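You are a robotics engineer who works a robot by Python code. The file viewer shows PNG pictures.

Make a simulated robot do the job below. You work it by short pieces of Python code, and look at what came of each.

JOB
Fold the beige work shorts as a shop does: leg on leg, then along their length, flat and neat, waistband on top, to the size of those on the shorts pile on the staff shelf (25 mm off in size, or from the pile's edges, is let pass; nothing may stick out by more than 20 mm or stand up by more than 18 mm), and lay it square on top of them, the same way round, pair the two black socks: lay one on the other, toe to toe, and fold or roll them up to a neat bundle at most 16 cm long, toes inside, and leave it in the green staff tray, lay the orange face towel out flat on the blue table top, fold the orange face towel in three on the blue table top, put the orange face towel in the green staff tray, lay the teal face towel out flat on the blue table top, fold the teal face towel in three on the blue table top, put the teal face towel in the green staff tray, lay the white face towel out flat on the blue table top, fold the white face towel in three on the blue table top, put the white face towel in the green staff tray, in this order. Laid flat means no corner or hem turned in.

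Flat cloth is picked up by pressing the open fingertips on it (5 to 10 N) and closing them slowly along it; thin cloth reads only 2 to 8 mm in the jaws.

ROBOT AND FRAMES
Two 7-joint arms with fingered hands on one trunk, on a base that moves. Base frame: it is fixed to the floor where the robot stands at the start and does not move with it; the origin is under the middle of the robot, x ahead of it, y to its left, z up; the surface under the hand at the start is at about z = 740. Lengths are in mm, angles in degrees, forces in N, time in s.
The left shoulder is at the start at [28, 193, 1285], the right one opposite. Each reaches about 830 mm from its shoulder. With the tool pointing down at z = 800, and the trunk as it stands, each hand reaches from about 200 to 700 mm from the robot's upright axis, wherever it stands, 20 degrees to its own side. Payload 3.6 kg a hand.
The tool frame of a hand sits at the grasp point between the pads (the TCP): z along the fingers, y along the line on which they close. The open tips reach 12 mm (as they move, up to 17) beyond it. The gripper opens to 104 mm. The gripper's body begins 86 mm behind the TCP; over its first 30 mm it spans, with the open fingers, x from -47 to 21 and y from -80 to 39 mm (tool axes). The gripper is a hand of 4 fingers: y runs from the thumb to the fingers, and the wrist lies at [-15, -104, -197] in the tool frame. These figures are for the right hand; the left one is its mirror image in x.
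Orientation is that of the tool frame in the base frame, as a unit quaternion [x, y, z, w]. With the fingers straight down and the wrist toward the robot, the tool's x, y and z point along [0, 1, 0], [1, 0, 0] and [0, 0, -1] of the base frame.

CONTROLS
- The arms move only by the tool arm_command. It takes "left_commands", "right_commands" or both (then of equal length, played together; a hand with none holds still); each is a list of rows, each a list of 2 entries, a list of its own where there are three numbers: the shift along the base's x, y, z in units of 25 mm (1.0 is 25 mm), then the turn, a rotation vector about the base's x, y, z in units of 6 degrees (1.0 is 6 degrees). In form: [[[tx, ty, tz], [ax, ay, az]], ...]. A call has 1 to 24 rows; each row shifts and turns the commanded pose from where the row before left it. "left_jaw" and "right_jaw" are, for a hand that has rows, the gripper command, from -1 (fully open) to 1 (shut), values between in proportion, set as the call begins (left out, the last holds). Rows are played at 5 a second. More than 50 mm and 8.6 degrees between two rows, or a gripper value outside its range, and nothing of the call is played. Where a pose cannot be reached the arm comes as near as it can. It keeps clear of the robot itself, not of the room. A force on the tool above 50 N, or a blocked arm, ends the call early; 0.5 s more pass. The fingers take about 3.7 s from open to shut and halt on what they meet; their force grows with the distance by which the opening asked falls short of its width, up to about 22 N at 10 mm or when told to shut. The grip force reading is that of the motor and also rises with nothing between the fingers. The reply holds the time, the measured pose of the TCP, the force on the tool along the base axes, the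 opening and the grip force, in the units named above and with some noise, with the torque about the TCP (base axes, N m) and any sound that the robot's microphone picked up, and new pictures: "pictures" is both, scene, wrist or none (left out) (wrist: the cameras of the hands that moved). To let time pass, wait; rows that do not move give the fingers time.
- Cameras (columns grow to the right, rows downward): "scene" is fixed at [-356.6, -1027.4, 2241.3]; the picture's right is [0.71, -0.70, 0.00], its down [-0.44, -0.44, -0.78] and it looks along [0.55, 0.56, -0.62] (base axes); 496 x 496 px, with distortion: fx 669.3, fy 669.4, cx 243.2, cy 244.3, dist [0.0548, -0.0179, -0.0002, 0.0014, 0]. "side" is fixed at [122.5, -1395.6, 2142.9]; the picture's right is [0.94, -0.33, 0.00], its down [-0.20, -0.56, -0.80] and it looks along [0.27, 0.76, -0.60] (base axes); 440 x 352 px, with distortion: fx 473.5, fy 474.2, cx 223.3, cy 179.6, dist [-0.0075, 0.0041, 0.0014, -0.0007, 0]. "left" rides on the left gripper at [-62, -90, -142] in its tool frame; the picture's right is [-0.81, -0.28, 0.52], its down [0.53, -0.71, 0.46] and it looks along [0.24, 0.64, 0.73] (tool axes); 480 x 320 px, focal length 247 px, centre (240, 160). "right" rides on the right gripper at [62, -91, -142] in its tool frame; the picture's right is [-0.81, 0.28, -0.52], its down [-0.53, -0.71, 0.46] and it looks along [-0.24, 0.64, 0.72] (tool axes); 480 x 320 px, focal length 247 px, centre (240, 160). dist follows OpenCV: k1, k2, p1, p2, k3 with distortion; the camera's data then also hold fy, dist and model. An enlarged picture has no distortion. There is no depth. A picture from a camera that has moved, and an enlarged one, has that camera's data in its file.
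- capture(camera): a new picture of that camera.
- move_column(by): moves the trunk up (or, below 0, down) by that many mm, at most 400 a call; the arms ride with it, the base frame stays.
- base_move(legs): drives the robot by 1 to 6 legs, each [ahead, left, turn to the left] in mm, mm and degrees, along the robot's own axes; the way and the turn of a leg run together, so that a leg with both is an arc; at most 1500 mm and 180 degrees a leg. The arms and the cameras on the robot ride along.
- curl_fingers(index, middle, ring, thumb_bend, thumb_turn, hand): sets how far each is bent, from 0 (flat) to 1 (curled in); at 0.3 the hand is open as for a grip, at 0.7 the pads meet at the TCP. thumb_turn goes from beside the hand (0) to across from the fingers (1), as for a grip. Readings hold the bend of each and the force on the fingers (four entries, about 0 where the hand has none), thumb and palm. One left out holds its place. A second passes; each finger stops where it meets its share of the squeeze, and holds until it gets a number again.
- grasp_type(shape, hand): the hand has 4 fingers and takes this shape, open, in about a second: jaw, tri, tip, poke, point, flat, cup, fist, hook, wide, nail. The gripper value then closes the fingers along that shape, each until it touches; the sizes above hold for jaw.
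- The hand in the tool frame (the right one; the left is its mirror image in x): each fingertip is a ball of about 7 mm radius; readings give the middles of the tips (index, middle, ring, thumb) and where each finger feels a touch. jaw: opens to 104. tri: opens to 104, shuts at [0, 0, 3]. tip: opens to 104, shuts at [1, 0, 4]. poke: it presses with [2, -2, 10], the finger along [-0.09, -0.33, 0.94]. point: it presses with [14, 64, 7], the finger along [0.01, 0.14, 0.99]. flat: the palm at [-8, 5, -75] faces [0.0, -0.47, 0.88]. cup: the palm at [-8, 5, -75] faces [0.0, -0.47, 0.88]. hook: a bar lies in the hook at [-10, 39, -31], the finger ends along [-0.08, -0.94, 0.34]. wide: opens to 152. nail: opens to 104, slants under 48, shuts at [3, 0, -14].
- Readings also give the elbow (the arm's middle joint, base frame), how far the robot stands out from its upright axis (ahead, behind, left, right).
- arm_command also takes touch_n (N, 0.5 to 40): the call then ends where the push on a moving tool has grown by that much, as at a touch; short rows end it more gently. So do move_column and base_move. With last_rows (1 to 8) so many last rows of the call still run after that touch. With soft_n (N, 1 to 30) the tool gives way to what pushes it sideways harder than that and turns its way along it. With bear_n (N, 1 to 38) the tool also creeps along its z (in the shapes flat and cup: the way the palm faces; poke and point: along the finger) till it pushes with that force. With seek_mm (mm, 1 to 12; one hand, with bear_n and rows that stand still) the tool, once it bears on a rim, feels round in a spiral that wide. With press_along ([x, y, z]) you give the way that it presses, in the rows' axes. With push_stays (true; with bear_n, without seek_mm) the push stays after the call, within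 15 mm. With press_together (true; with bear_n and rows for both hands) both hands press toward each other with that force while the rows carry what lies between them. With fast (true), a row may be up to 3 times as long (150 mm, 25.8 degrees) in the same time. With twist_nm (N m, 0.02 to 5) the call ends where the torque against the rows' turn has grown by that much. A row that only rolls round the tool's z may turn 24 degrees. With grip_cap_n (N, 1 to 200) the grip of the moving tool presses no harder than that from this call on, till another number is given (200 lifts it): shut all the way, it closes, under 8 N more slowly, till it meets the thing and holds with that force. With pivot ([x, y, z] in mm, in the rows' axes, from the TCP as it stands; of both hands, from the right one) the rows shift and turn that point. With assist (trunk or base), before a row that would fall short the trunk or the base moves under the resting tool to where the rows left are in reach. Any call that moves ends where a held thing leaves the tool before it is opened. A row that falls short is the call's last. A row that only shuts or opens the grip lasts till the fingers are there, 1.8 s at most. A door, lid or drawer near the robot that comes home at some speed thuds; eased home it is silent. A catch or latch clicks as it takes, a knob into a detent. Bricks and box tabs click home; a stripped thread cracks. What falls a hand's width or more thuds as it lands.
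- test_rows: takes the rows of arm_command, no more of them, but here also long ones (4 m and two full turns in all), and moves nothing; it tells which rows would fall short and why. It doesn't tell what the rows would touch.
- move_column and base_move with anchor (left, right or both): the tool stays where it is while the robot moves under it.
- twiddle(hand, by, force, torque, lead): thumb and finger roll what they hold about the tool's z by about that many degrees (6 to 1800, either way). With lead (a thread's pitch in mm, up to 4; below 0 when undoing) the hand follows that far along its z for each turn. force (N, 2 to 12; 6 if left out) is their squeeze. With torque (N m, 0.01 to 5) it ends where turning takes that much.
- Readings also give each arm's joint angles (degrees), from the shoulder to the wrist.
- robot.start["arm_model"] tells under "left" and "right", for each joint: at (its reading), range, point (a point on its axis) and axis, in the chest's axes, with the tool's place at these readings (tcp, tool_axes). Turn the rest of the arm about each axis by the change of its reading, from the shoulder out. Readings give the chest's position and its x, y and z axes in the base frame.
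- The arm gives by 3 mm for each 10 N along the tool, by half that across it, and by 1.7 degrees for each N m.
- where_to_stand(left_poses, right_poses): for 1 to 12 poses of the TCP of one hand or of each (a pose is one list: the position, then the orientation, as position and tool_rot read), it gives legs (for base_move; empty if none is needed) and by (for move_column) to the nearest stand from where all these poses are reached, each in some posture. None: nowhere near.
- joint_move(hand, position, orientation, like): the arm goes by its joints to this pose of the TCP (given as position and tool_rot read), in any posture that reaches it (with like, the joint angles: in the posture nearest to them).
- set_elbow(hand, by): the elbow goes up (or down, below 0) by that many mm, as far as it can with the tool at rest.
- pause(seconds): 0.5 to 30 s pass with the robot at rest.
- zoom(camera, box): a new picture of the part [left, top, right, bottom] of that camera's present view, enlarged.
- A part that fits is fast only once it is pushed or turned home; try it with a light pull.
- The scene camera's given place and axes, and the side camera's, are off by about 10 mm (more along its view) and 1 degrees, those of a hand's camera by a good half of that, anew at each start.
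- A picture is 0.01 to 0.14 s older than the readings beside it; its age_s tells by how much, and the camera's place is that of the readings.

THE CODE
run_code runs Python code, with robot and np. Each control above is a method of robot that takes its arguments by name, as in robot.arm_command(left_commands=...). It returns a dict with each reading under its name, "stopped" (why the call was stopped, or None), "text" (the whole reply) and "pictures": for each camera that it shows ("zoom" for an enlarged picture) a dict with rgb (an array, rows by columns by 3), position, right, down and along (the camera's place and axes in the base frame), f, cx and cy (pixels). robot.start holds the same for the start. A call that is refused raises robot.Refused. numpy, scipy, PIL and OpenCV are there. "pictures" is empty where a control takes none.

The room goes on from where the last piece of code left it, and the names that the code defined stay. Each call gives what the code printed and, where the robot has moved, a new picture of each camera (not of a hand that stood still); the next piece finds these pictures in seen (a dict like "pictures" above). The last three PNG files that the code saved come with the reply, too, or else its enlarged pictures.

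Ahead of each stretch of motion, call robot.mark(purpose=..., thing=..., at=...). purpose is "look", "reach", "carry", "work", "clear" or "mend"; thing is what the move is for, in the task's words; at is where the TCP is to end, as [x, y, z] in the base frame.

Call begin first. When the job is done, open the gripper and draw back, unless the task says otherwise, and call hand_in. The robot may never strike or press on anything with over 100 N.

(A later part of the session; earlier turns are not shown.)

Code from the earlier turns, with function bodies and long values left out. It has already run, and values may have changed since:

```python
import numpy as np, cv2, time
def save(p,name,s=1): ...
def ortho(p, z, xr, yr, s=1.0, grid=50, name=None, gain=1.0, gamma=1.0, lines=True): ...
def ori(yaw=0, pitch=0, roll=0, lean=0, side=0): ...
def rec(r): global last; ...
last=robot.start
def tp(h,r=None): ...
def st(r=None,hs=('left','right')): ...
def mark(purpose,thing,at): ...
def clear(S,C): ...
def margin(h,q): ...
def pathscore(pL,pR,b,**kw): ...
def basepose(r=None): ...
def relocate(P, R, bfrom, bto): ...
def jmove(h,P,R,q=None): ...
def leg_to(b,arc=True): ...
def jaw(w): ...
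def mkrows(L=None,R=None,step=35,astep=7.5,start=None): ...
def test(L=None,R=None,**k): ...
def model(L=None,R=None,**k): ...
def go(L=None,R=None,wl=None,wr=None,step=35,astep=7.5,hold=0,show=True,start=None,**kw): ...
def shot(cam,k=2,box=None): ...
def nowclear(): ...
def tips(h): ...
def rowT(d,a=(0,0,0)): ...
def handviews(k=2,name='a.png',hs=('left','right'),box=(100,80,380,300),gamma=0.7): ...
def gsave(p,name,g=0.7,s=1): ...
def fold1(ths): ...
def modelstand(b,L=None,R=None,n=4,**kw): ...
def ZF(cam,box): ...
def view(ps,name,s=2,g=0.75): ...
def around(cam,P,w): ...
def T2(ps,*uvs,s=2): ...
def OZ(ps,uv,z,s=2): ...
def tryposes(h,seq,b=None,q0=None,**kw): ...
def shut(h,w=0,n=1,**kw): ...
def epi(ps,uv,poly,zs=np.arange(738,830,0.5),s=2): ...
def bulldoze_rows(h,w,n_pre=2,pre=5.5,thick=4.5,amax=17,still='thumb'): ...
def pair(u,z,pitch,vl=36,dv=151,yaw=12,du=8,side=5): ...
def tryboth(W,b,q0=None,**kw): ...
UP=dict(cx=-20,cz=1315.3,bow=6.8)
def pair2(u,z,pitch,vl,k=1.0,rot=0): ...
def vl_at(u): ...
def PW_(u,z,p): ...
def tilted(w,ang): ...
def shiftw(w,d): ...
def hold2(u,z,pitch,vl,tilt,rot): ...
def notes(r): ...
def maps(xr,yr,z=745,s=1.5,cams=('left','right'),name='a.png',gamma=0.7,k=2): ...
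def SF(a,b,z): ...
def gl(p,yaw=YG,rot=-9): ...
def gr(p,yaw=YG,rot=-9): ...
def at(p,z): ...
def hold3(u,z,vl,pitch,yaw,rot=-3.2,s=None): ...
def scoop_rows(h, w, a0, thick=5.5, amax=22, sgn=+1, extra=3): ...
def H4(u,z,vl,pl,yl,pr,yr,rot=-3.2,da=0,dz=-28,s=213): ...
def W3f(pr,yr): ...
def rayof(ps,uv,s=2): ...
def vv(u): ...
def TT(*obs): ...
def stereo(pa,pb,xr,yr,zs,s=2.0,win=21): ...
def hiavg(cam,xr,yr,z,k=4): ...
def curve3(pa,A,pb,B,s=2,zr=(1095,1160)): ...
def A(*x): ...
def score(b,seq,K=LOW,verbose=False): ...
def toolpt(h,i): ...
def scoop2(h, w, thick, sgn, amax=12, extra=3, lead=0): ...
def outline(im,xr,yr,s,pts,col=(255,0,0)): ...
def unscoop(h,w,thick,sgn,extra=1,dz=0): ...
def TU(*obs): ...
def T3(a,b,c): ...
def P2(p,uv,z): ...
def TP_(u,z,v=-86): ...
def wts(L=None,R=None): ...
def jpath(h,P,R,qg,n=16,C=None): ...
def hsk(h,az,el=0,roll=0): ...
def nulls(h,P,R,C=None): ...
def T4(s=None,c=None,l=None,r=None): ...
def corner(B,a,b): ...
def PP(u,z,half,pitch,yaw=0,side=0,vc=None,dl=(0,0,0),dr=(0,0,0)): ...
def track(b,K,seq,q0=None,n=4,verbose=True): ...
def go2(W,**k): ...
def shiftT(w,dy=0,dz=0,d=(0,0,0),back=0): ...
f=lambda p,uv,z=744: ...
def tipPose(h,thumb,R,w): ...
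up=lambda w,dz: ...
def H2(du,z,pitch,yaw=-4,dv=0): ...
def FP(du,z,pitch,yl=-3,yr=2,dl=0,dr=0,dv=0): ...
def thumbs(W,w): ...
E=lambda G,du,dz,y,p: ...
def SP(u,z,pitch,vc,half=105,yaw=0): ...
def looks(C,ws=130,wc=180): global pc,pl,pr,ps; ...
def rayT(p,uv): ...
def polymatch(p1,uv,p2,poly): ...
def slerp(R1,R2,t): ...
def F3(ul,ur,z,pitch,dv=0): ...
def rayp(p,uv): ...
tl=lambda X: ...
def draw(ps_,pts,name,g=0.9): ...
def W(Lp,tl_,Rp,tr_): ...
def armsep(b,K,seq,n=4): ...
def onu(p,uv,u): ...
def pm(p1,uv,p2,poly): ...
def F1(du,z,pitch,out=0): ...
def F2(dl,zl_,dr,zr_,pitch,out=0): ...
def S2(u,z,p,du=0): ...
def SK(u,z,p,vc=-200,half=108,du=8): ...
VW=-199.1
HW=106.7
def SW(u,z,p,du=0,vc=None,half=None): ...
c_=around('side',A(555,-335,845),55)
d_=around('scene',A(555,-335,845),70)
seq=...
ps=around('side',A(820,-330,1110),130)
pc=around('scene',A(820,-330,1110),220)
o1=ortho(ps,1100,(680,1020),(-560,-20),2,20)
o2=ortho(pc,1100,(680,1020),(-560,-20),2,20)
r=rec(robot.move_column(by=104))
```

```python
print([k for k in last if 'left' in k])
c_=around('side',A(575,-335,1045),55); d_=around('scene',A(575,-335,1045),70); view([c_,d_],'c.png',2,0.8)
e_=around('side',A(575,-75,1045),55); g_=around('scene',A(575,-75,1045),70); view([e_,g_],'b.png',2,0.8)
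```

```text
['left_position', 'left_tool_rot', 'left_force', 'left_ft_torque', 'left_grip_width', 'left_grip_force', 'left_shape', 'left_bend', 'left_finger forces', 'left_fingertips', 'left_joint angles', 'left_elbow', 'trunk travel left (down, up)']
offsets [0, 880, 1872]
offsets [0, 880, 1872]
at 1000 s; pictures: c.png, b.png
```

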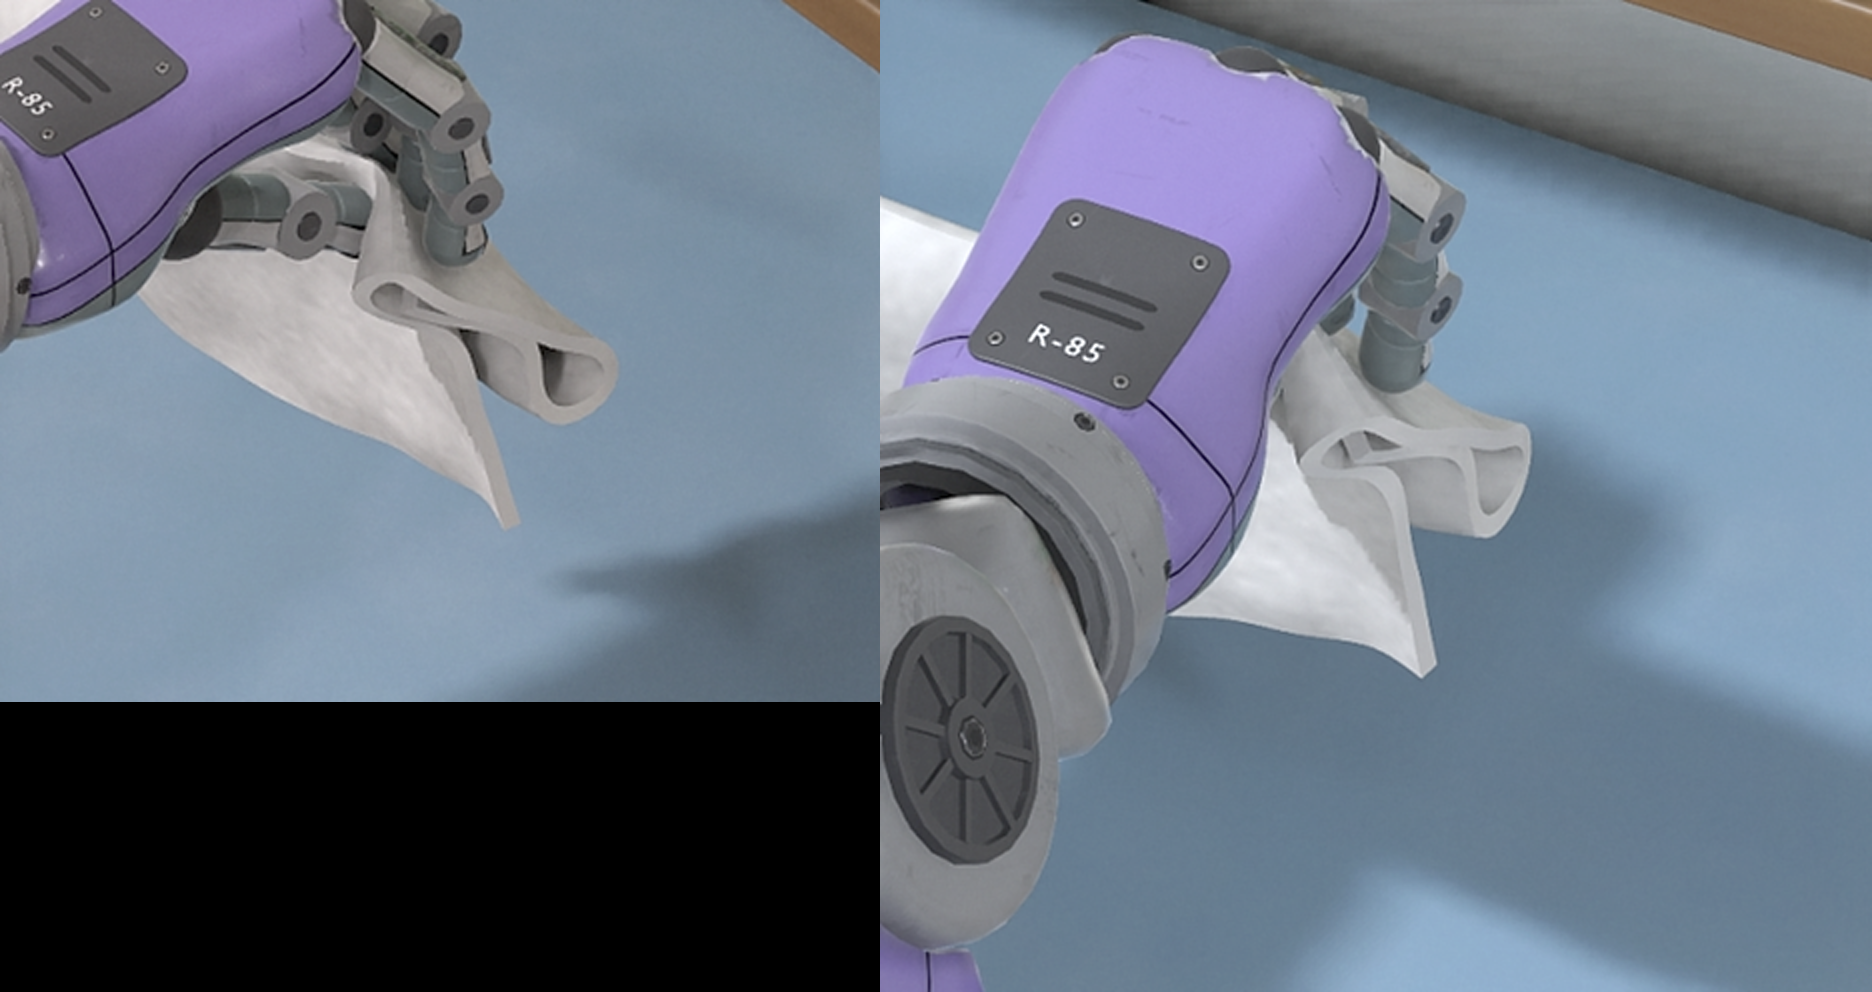

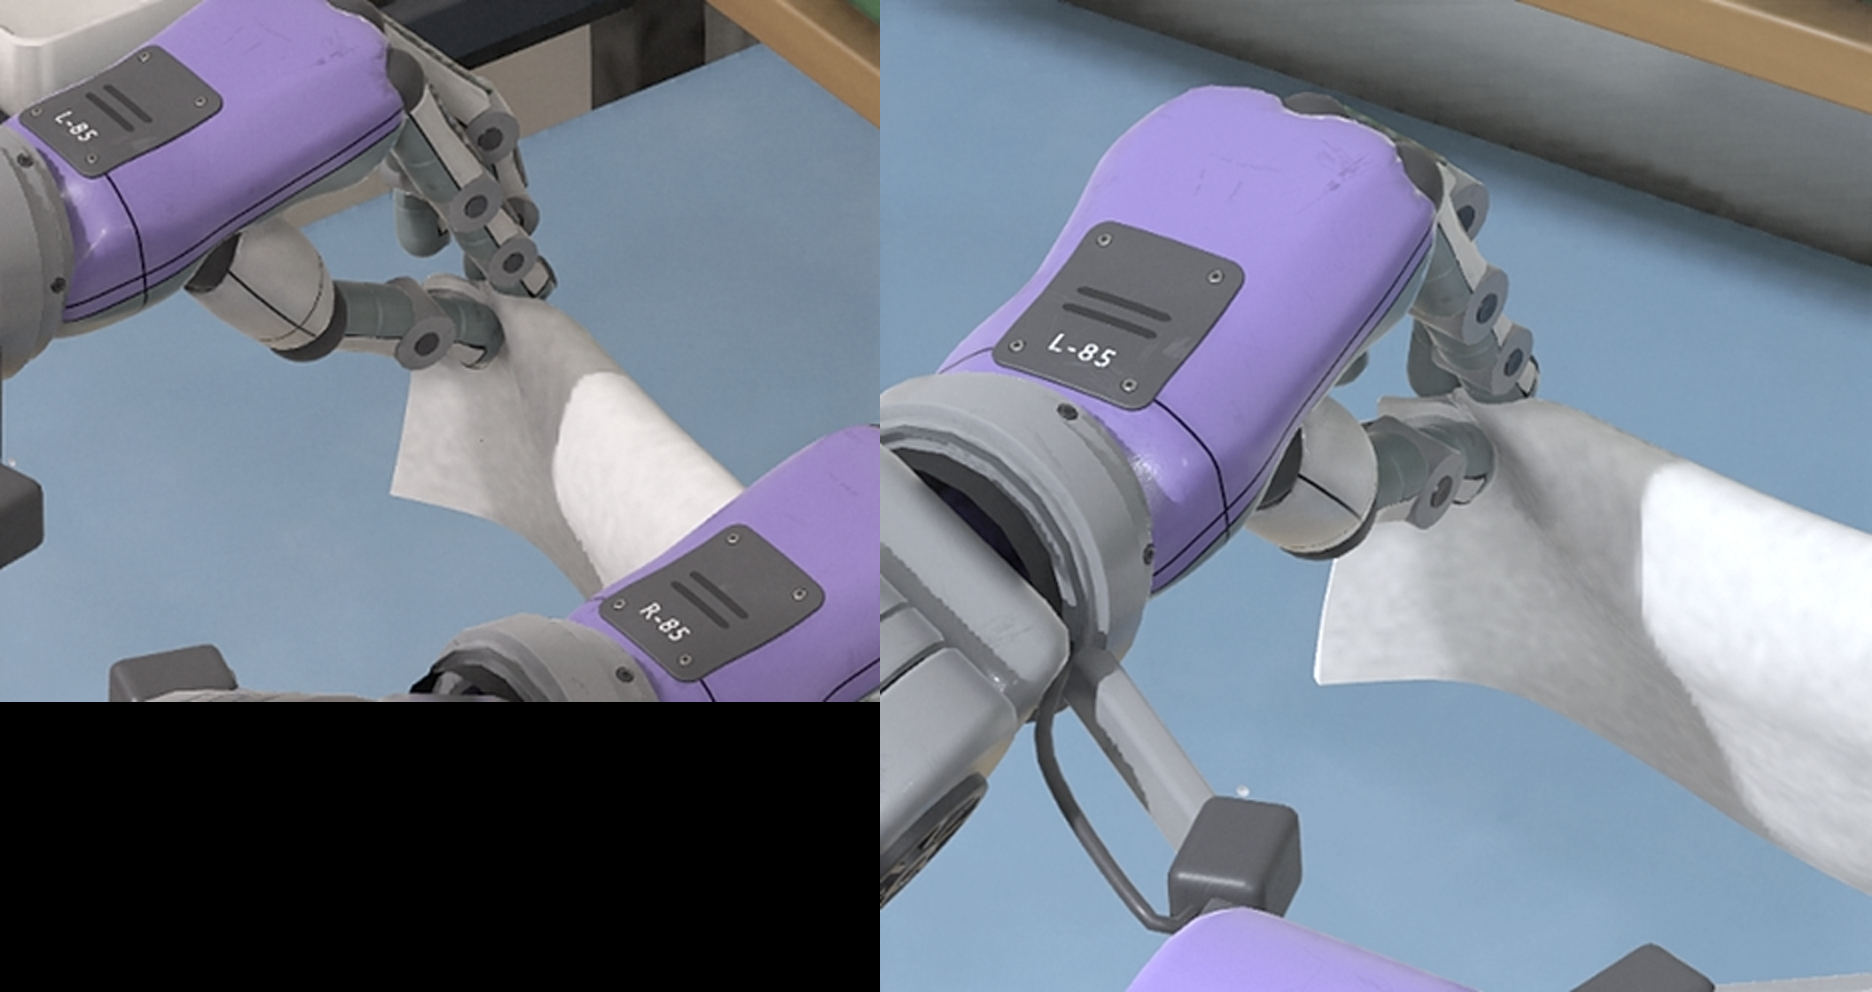

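```python
print('C right corner',TT((c_,(510,525)),(d_,(1428-880,670))))
print('crease1 right',TT((c_,(605,398)),(d_,(1518-880,500))))
print('crease2 right',TT((c_,(355,292)),(d_,(1301-880,470))))
print('ring joint',TT((c_,(479,202)),(d_,(1440-880,309))), 'thumb joint',f(c_,(154,113),1078))
print('C left corner',TT((e_,(390,494)),(g_,(1318-880,682))))
print('left thumb joint',TT((e_,(426,343)),(g_,(1440-880,494))))
pl=shot('left',2); pr=shot('right',2)
print(np.round(tips('right'),1).tolist(),np.round(tips('left'),1).tolist())
view([pl,pr],'a.png',1,0.8)
```

```text
C right corner (array([ 592.8, -336.8,  987. ]), array([0.3, 0.3]))
crease1 right (array([ 612.9, -345.2, 1020.2]), array([1.3, 1.3]))
crease2 right (array([ 551.9, -326.9, 1069.1]), array([1.7, 1.7]))
ring joint (array([ 574.1, -343.9, 1096.8]), array([0.5, 0.5])) thumb joint [ 553.2 -308.6 1078. ]
C left corner (array([ 562.6,  -65.2, 1003.9]), array([0.3, 0.3]))
left thumb joint (array([ 548.1, -106.1, 1079.7]), array([0.8, 0.8]))
[[581.2, -301.1, 1081.3], [582.3, -316.7, 1080.6], [574.8, -334.9, 1080.1], [569.0, -306.8, 1070.6]] [[581.5, -101.3, 1080.8], [581.0, -87.5, 1080.9], [575.4, -65.8, 1081.0], [569.2, -98.8, 1071.5]]
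offsets [0, 960, 1920]
at 1000 s; pictures: a.png
```

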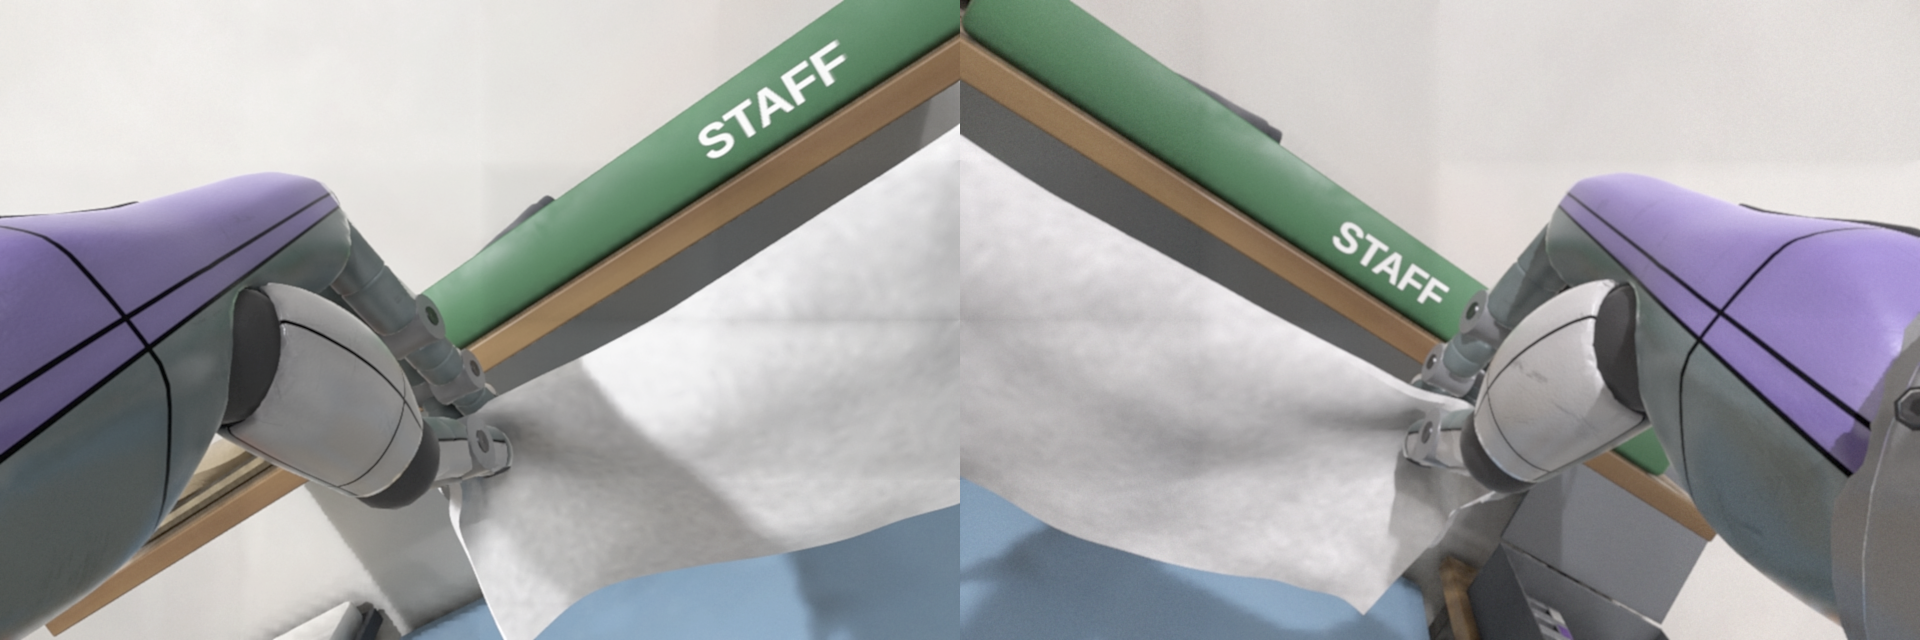

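```python
print(score([170,-335,0],[SW(850,1245,50,vc=-338),SW(850,1205,48,vc=-338),SW(790,1156,30,vc=-338),SW(756,1128,12,vc=-338),SW(745,1180,14,vc=-338)],UP))
go2([SW(598,1170,48,vc=-202),SW(628,1248,50,vc=-204)],step=25,show=False)
assert last['left_grip_force']>15 and last['right_grip_force']>15
r=rec(robot.base_move(legs=[leg_to([172,-335,0])])); print(notes(r)); st()
assert not r['stopped'] and last['left_grip_force']>15 and last['right_grip_force']>15
VW=-338
go2([SW(800,1248,50),SW(850,1232,50)],step=20,hold=1)
looks(A(830,-338,1160),130,220)
```

```text
{'e': 0, 'env': 53, 'body': 171, 'jm': 24, 'arms': 37}
[]
t 1005.1 stopped None | base [ 172.7 -331.3] 0.3 chest [ 155.3 -333.6 1315. ] bow 6.9 [-536.0, 0.0]
  left [ 741.3 -227.8 1249.6] y [0.64, 0.0, 0.77] z [0.77, 0.0, -0.64] F [1.4 0.2 0.4] w 0.0 gf 21.8 ff [0.0, 0.0, 0.0, 0.0, 0.0, 0.0] 
     el [ 379.4  -79.4 1083. ] q [43.8, 13.3, -24.5, 118.7, -11.3, -68.4, 30.0]
  right [ 741.9 -441.1 1249.8] y [0.64, 0.0, 0.77] z [0.77, 0.0, -0.64] F [1.8 1.8 1.4] w 0.0 gf 21.5 ff [0.1, 0.0, 0.0, 0.1, 0.1, 0.0] 
     el [ 379.4 -585.5 1082. ] q [43.3, 13.3, -23.1, 119.1, -10.5, -68.2, 28.5]
t 1007.3 stopped None | base [ 172.8 -331.5] 0.3 chest [ 155.  -333.4 1314.9] bow 7.0 [-536.0, 0.0]
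  left [ 849.4 -231.2 1232.2] y [0.64, 0.0, 0.77] z [0.77, 0.0, -0.64] F [0.9 0.9 0.2] w 0.0 gf 21.9 ff [0.0, 0.0, 0.0, 0.0, 0.0, 0.1] 
     el [ 420.8  -91.  1125. ] q [55.0, 11.6, -28.0, 90.4, -11.5, -51.3, 36.1]
  right [ 849.7 -443.9 1232. ] y [0.64, 0.0, 0.77] z [0.77, 0.0, -0.64] F [1.4 1.5 1. ] w 0.0 gf 22.2 ff [0.0, 0.0, 0.0, 0.1, 0.0, 0.1] 
     el [ 419.7 -580.1 1123. ] q [54.2, 12.5, -26.1, 91.2, -9.7, -50.8, 33.9]
offsets [0, 880, 1872]
offsets [0, 960, 1920]
at 1008 s; pictures: scene, right, left, side, b.png, a.png
```

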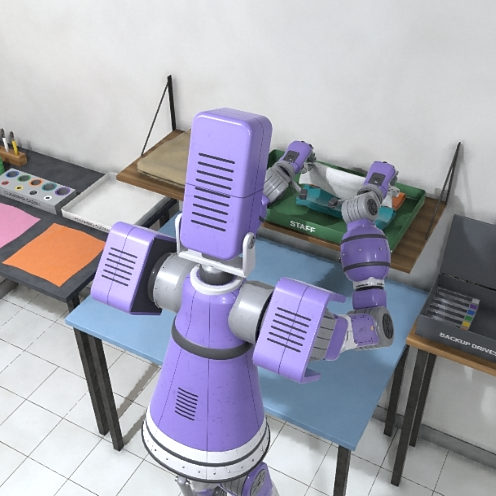

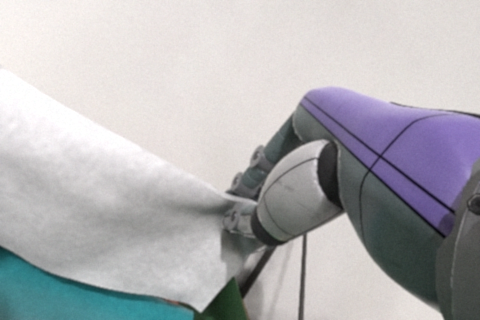

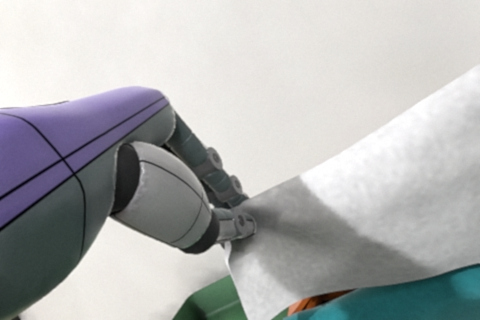

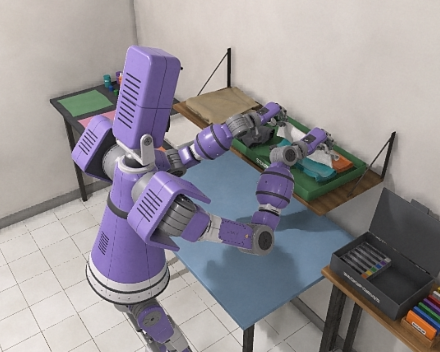

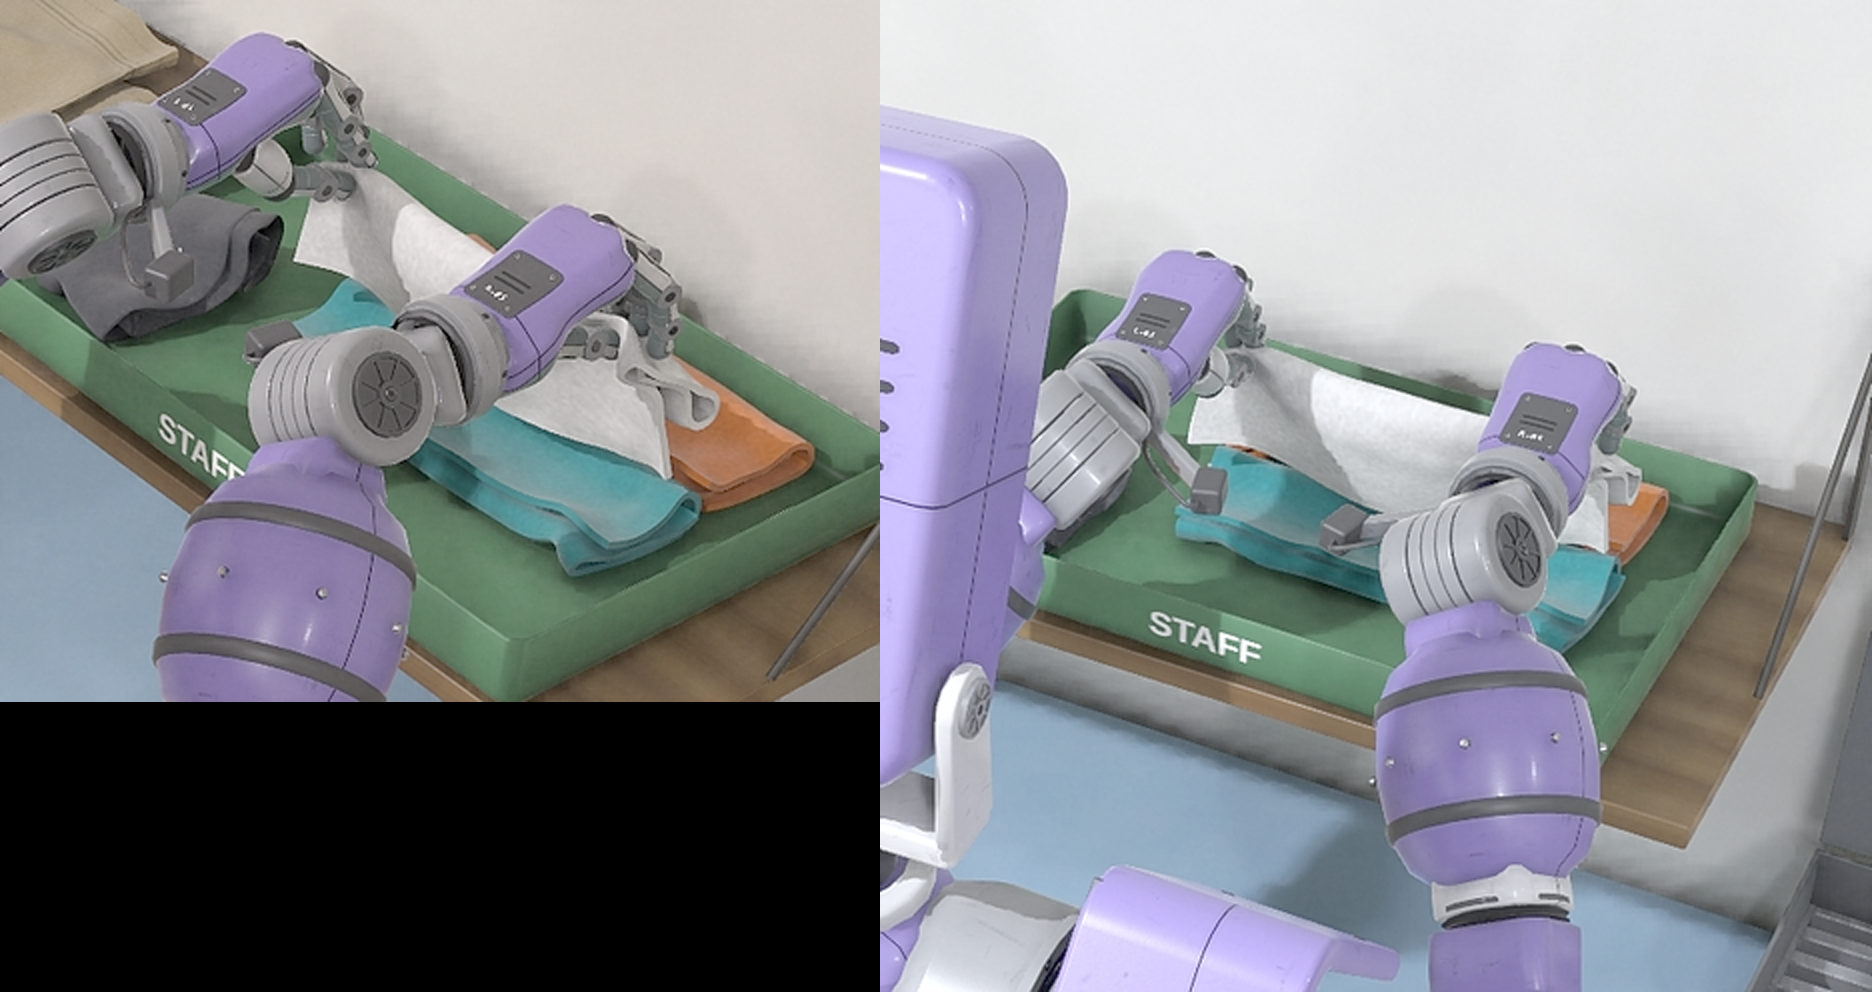

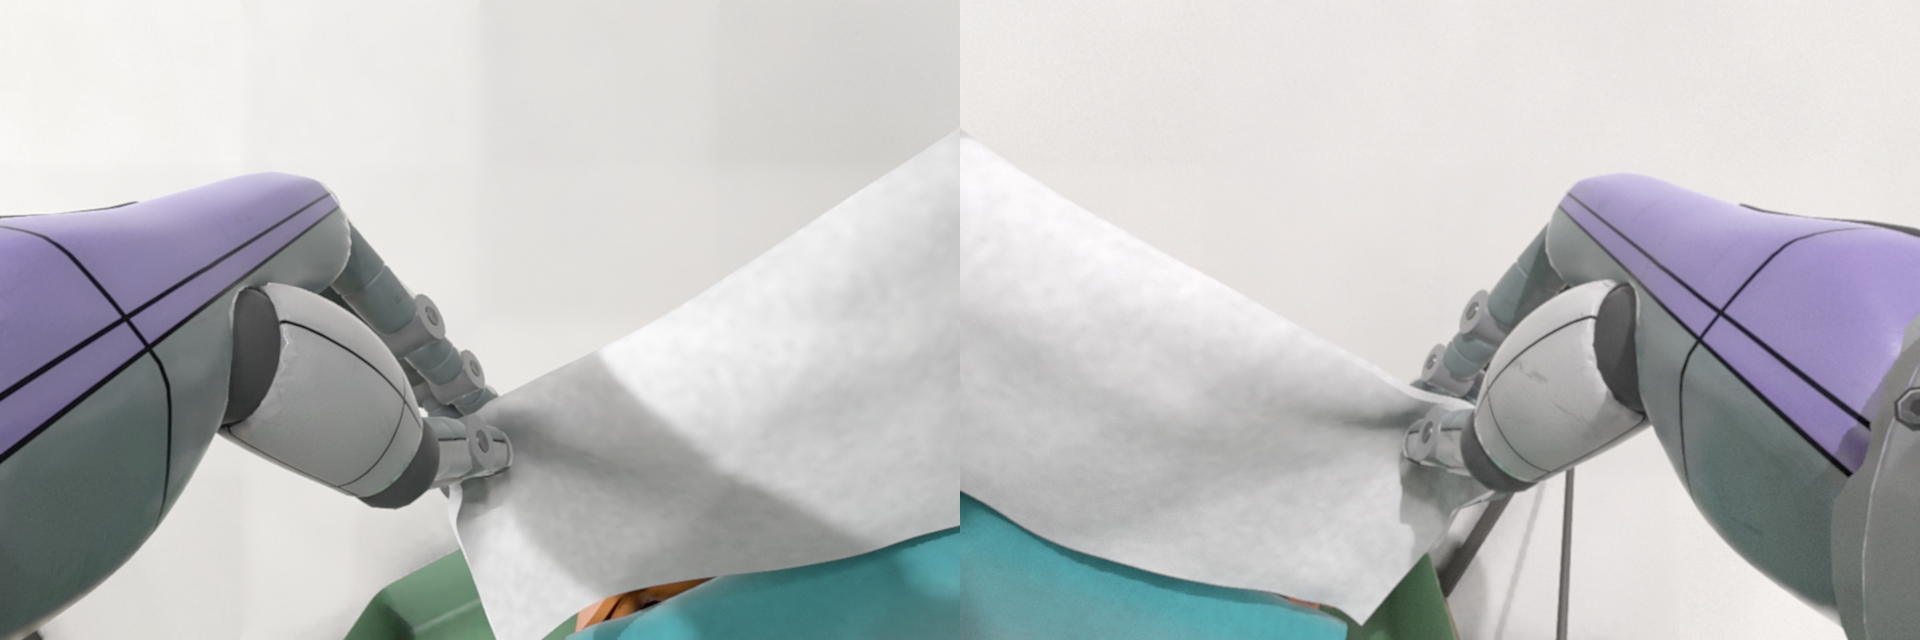

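```python
def LR(ul,zl,ur,zr,p): return ((A(ul,VW+HW,zl),ori(0,pitch=p)),(A(ur,VW-HW,zr),ori(0,pitch=p)))
go2([LR(848,1196,842,1208,50),LR(820,1179,818,1188,46),LR(792,1160,795,1164,38)],step=10,hold=1)
looks(A(810,-338,1130),130,220)
```

```text
t 1011.2 stopped None | base [ 172.9 -331.4] 0.3 chest [ 155.3 -333.4 1314.9] bow 7.0 [-536.0, 0.0]
  left [ 792.5 -231.  1160.7] y [0.79, -0.0, 0.61] z [0.61, -0.0, -0.79] F [1.  0.4 0.2] w 0.0 gf 22.4 ff [0.1, 0.1, 0.0, 0.0, 0.0, 0.0] 
     el [ 389.4  -77.2 1094. ] q [46.8, 14.0, -28.0, 101.4, -5.6, -64.2, 32.8]
  right [ 795.3 -445.1 1164.3] y [0.79, -0.01, 0.62] z [0.62, -0.0, -0.79] F [1.3 1.3 0.9] w 0.0 gf 21.5 ff [0.0, 0.0, 0.0, 0.0, 0.1, 0.0] 
     el [ 390.9 -589.  1093. ] q [46.4, 14.2, -25.9, 101.6, -5.3, -64.2, 31.6]
offsets [0, 880, 1872]
offsets [0, 960, 1920]
at 1011 s; pictures: scene, right, left, side, b.png, a.png
```

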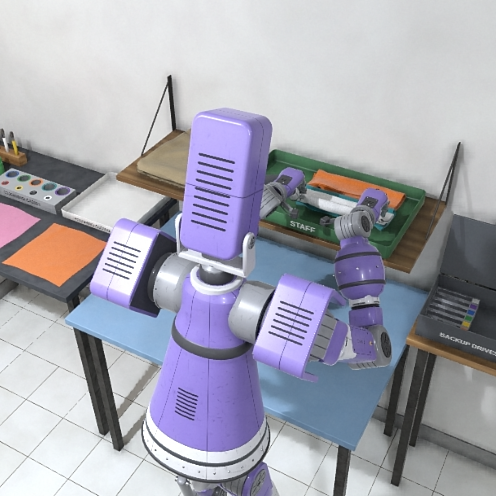

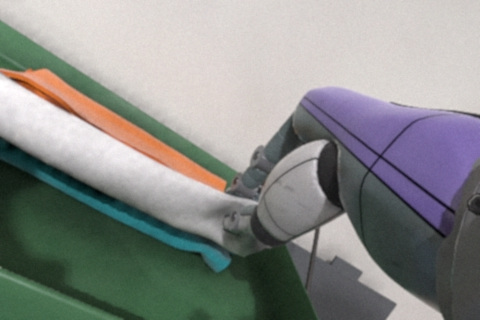

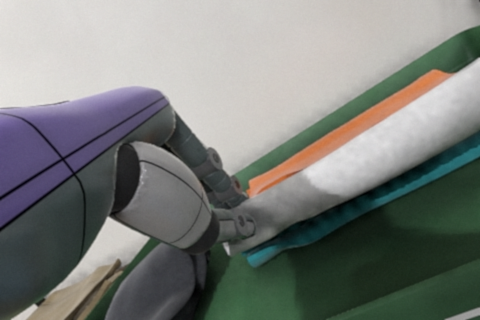

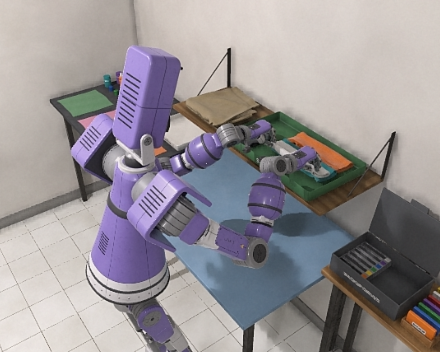

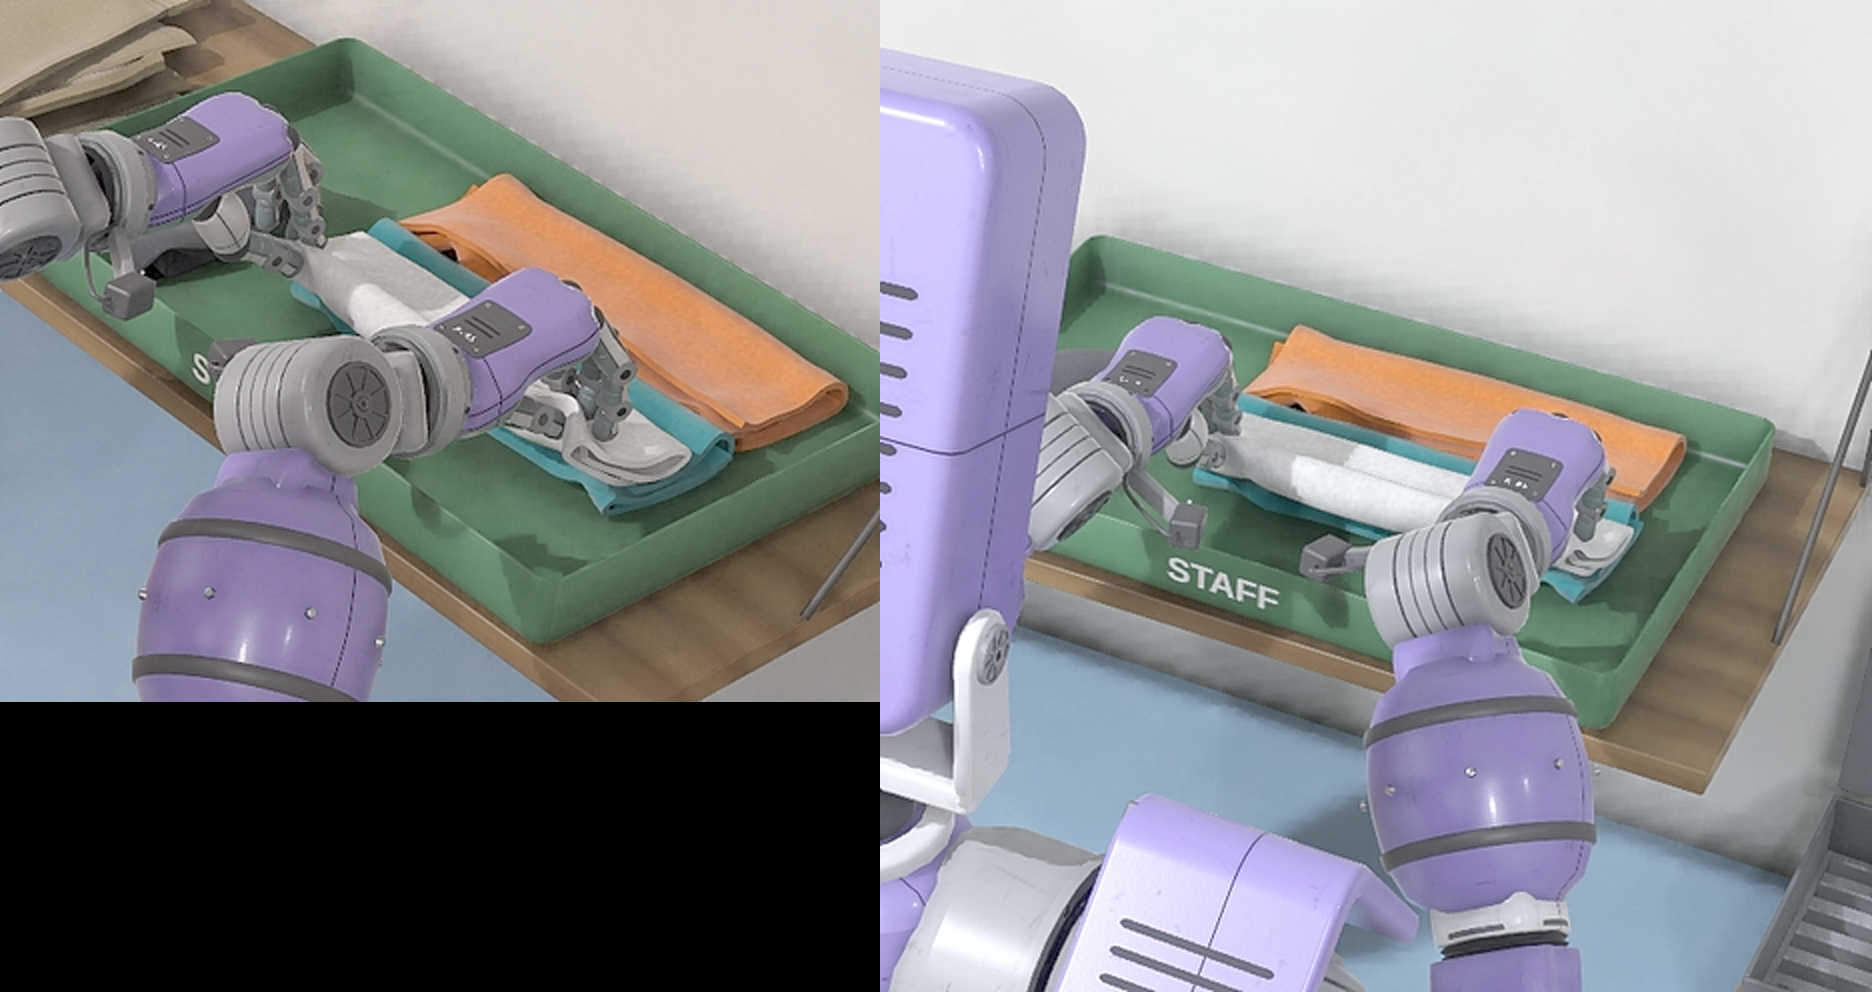

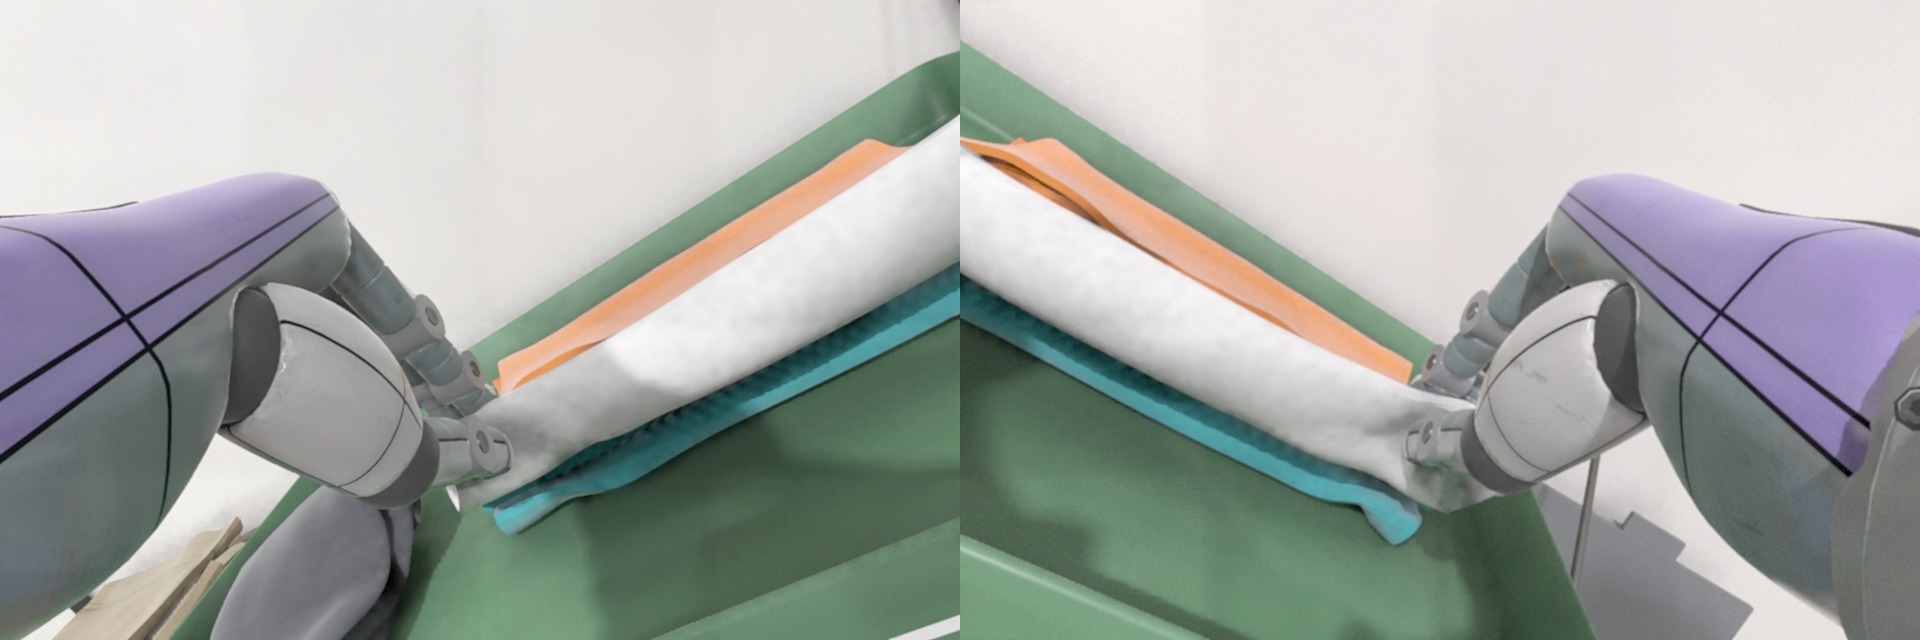

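```python
for z in (1130,1132,1134):
    print(z,[np.round(f(pl,uv,z),0)[:2].tolist() for uv in [(760,601),(950,520)]],[np.round(f(pr,uv,z),0)[:2].tolist() for uv in [(5,537),(150,605)]], np.round(f(ps,(548/2,578/2),z),0), np.round(f(pc,((1598-880)/2,672/2),z),0))
print('rim corner',TT((ps,(548,578)),(pc,(1598-880,672))))
print('crease1 right',TT((ps,(692,457)),(pc,(1638-880,535))))
c_=around('side',A(820,-465,1125),55); d_=around('scene',A(820,-465,1125),70); view([c_,d_],'c.png',2,0.8)
view([ZF('left',[300,200,480,320]),ZF('right',[0,200,180,320])],'a.png',2,0.7)
```

```text
1130 [[718.0, -286.0], [719.0, -320.0]] [[712.0, -356.0], [710.0, -382.0]] [ 712. -520. 1130.] [ 709. -517. 1130.]
1132 [[717.0, -286.0], [717.0, -320.0]] [[710.0, -357.0], [708.0, -382.0]] [ 710. -522. 1132.] [ 706. -517. 1132.]
1134 [[715.0, -286.0], [715.0, -319.0]] [[708.0, -357.0], [707.0, -382.0]] [ 708. -524. 1134.] [ 704. -518. 1134.]
rim corner (array([ 719.2, -513.5, 1122.1]), array([0.2, 0.2]))
crease1 right (array([ 847. , -492.5, 1130.8]), array([0.4, 0.4]))
offsets [0, 880, 1872]
offsets [0, 960, 1920]
at 1011 s; pictures: c.png, a.png
```

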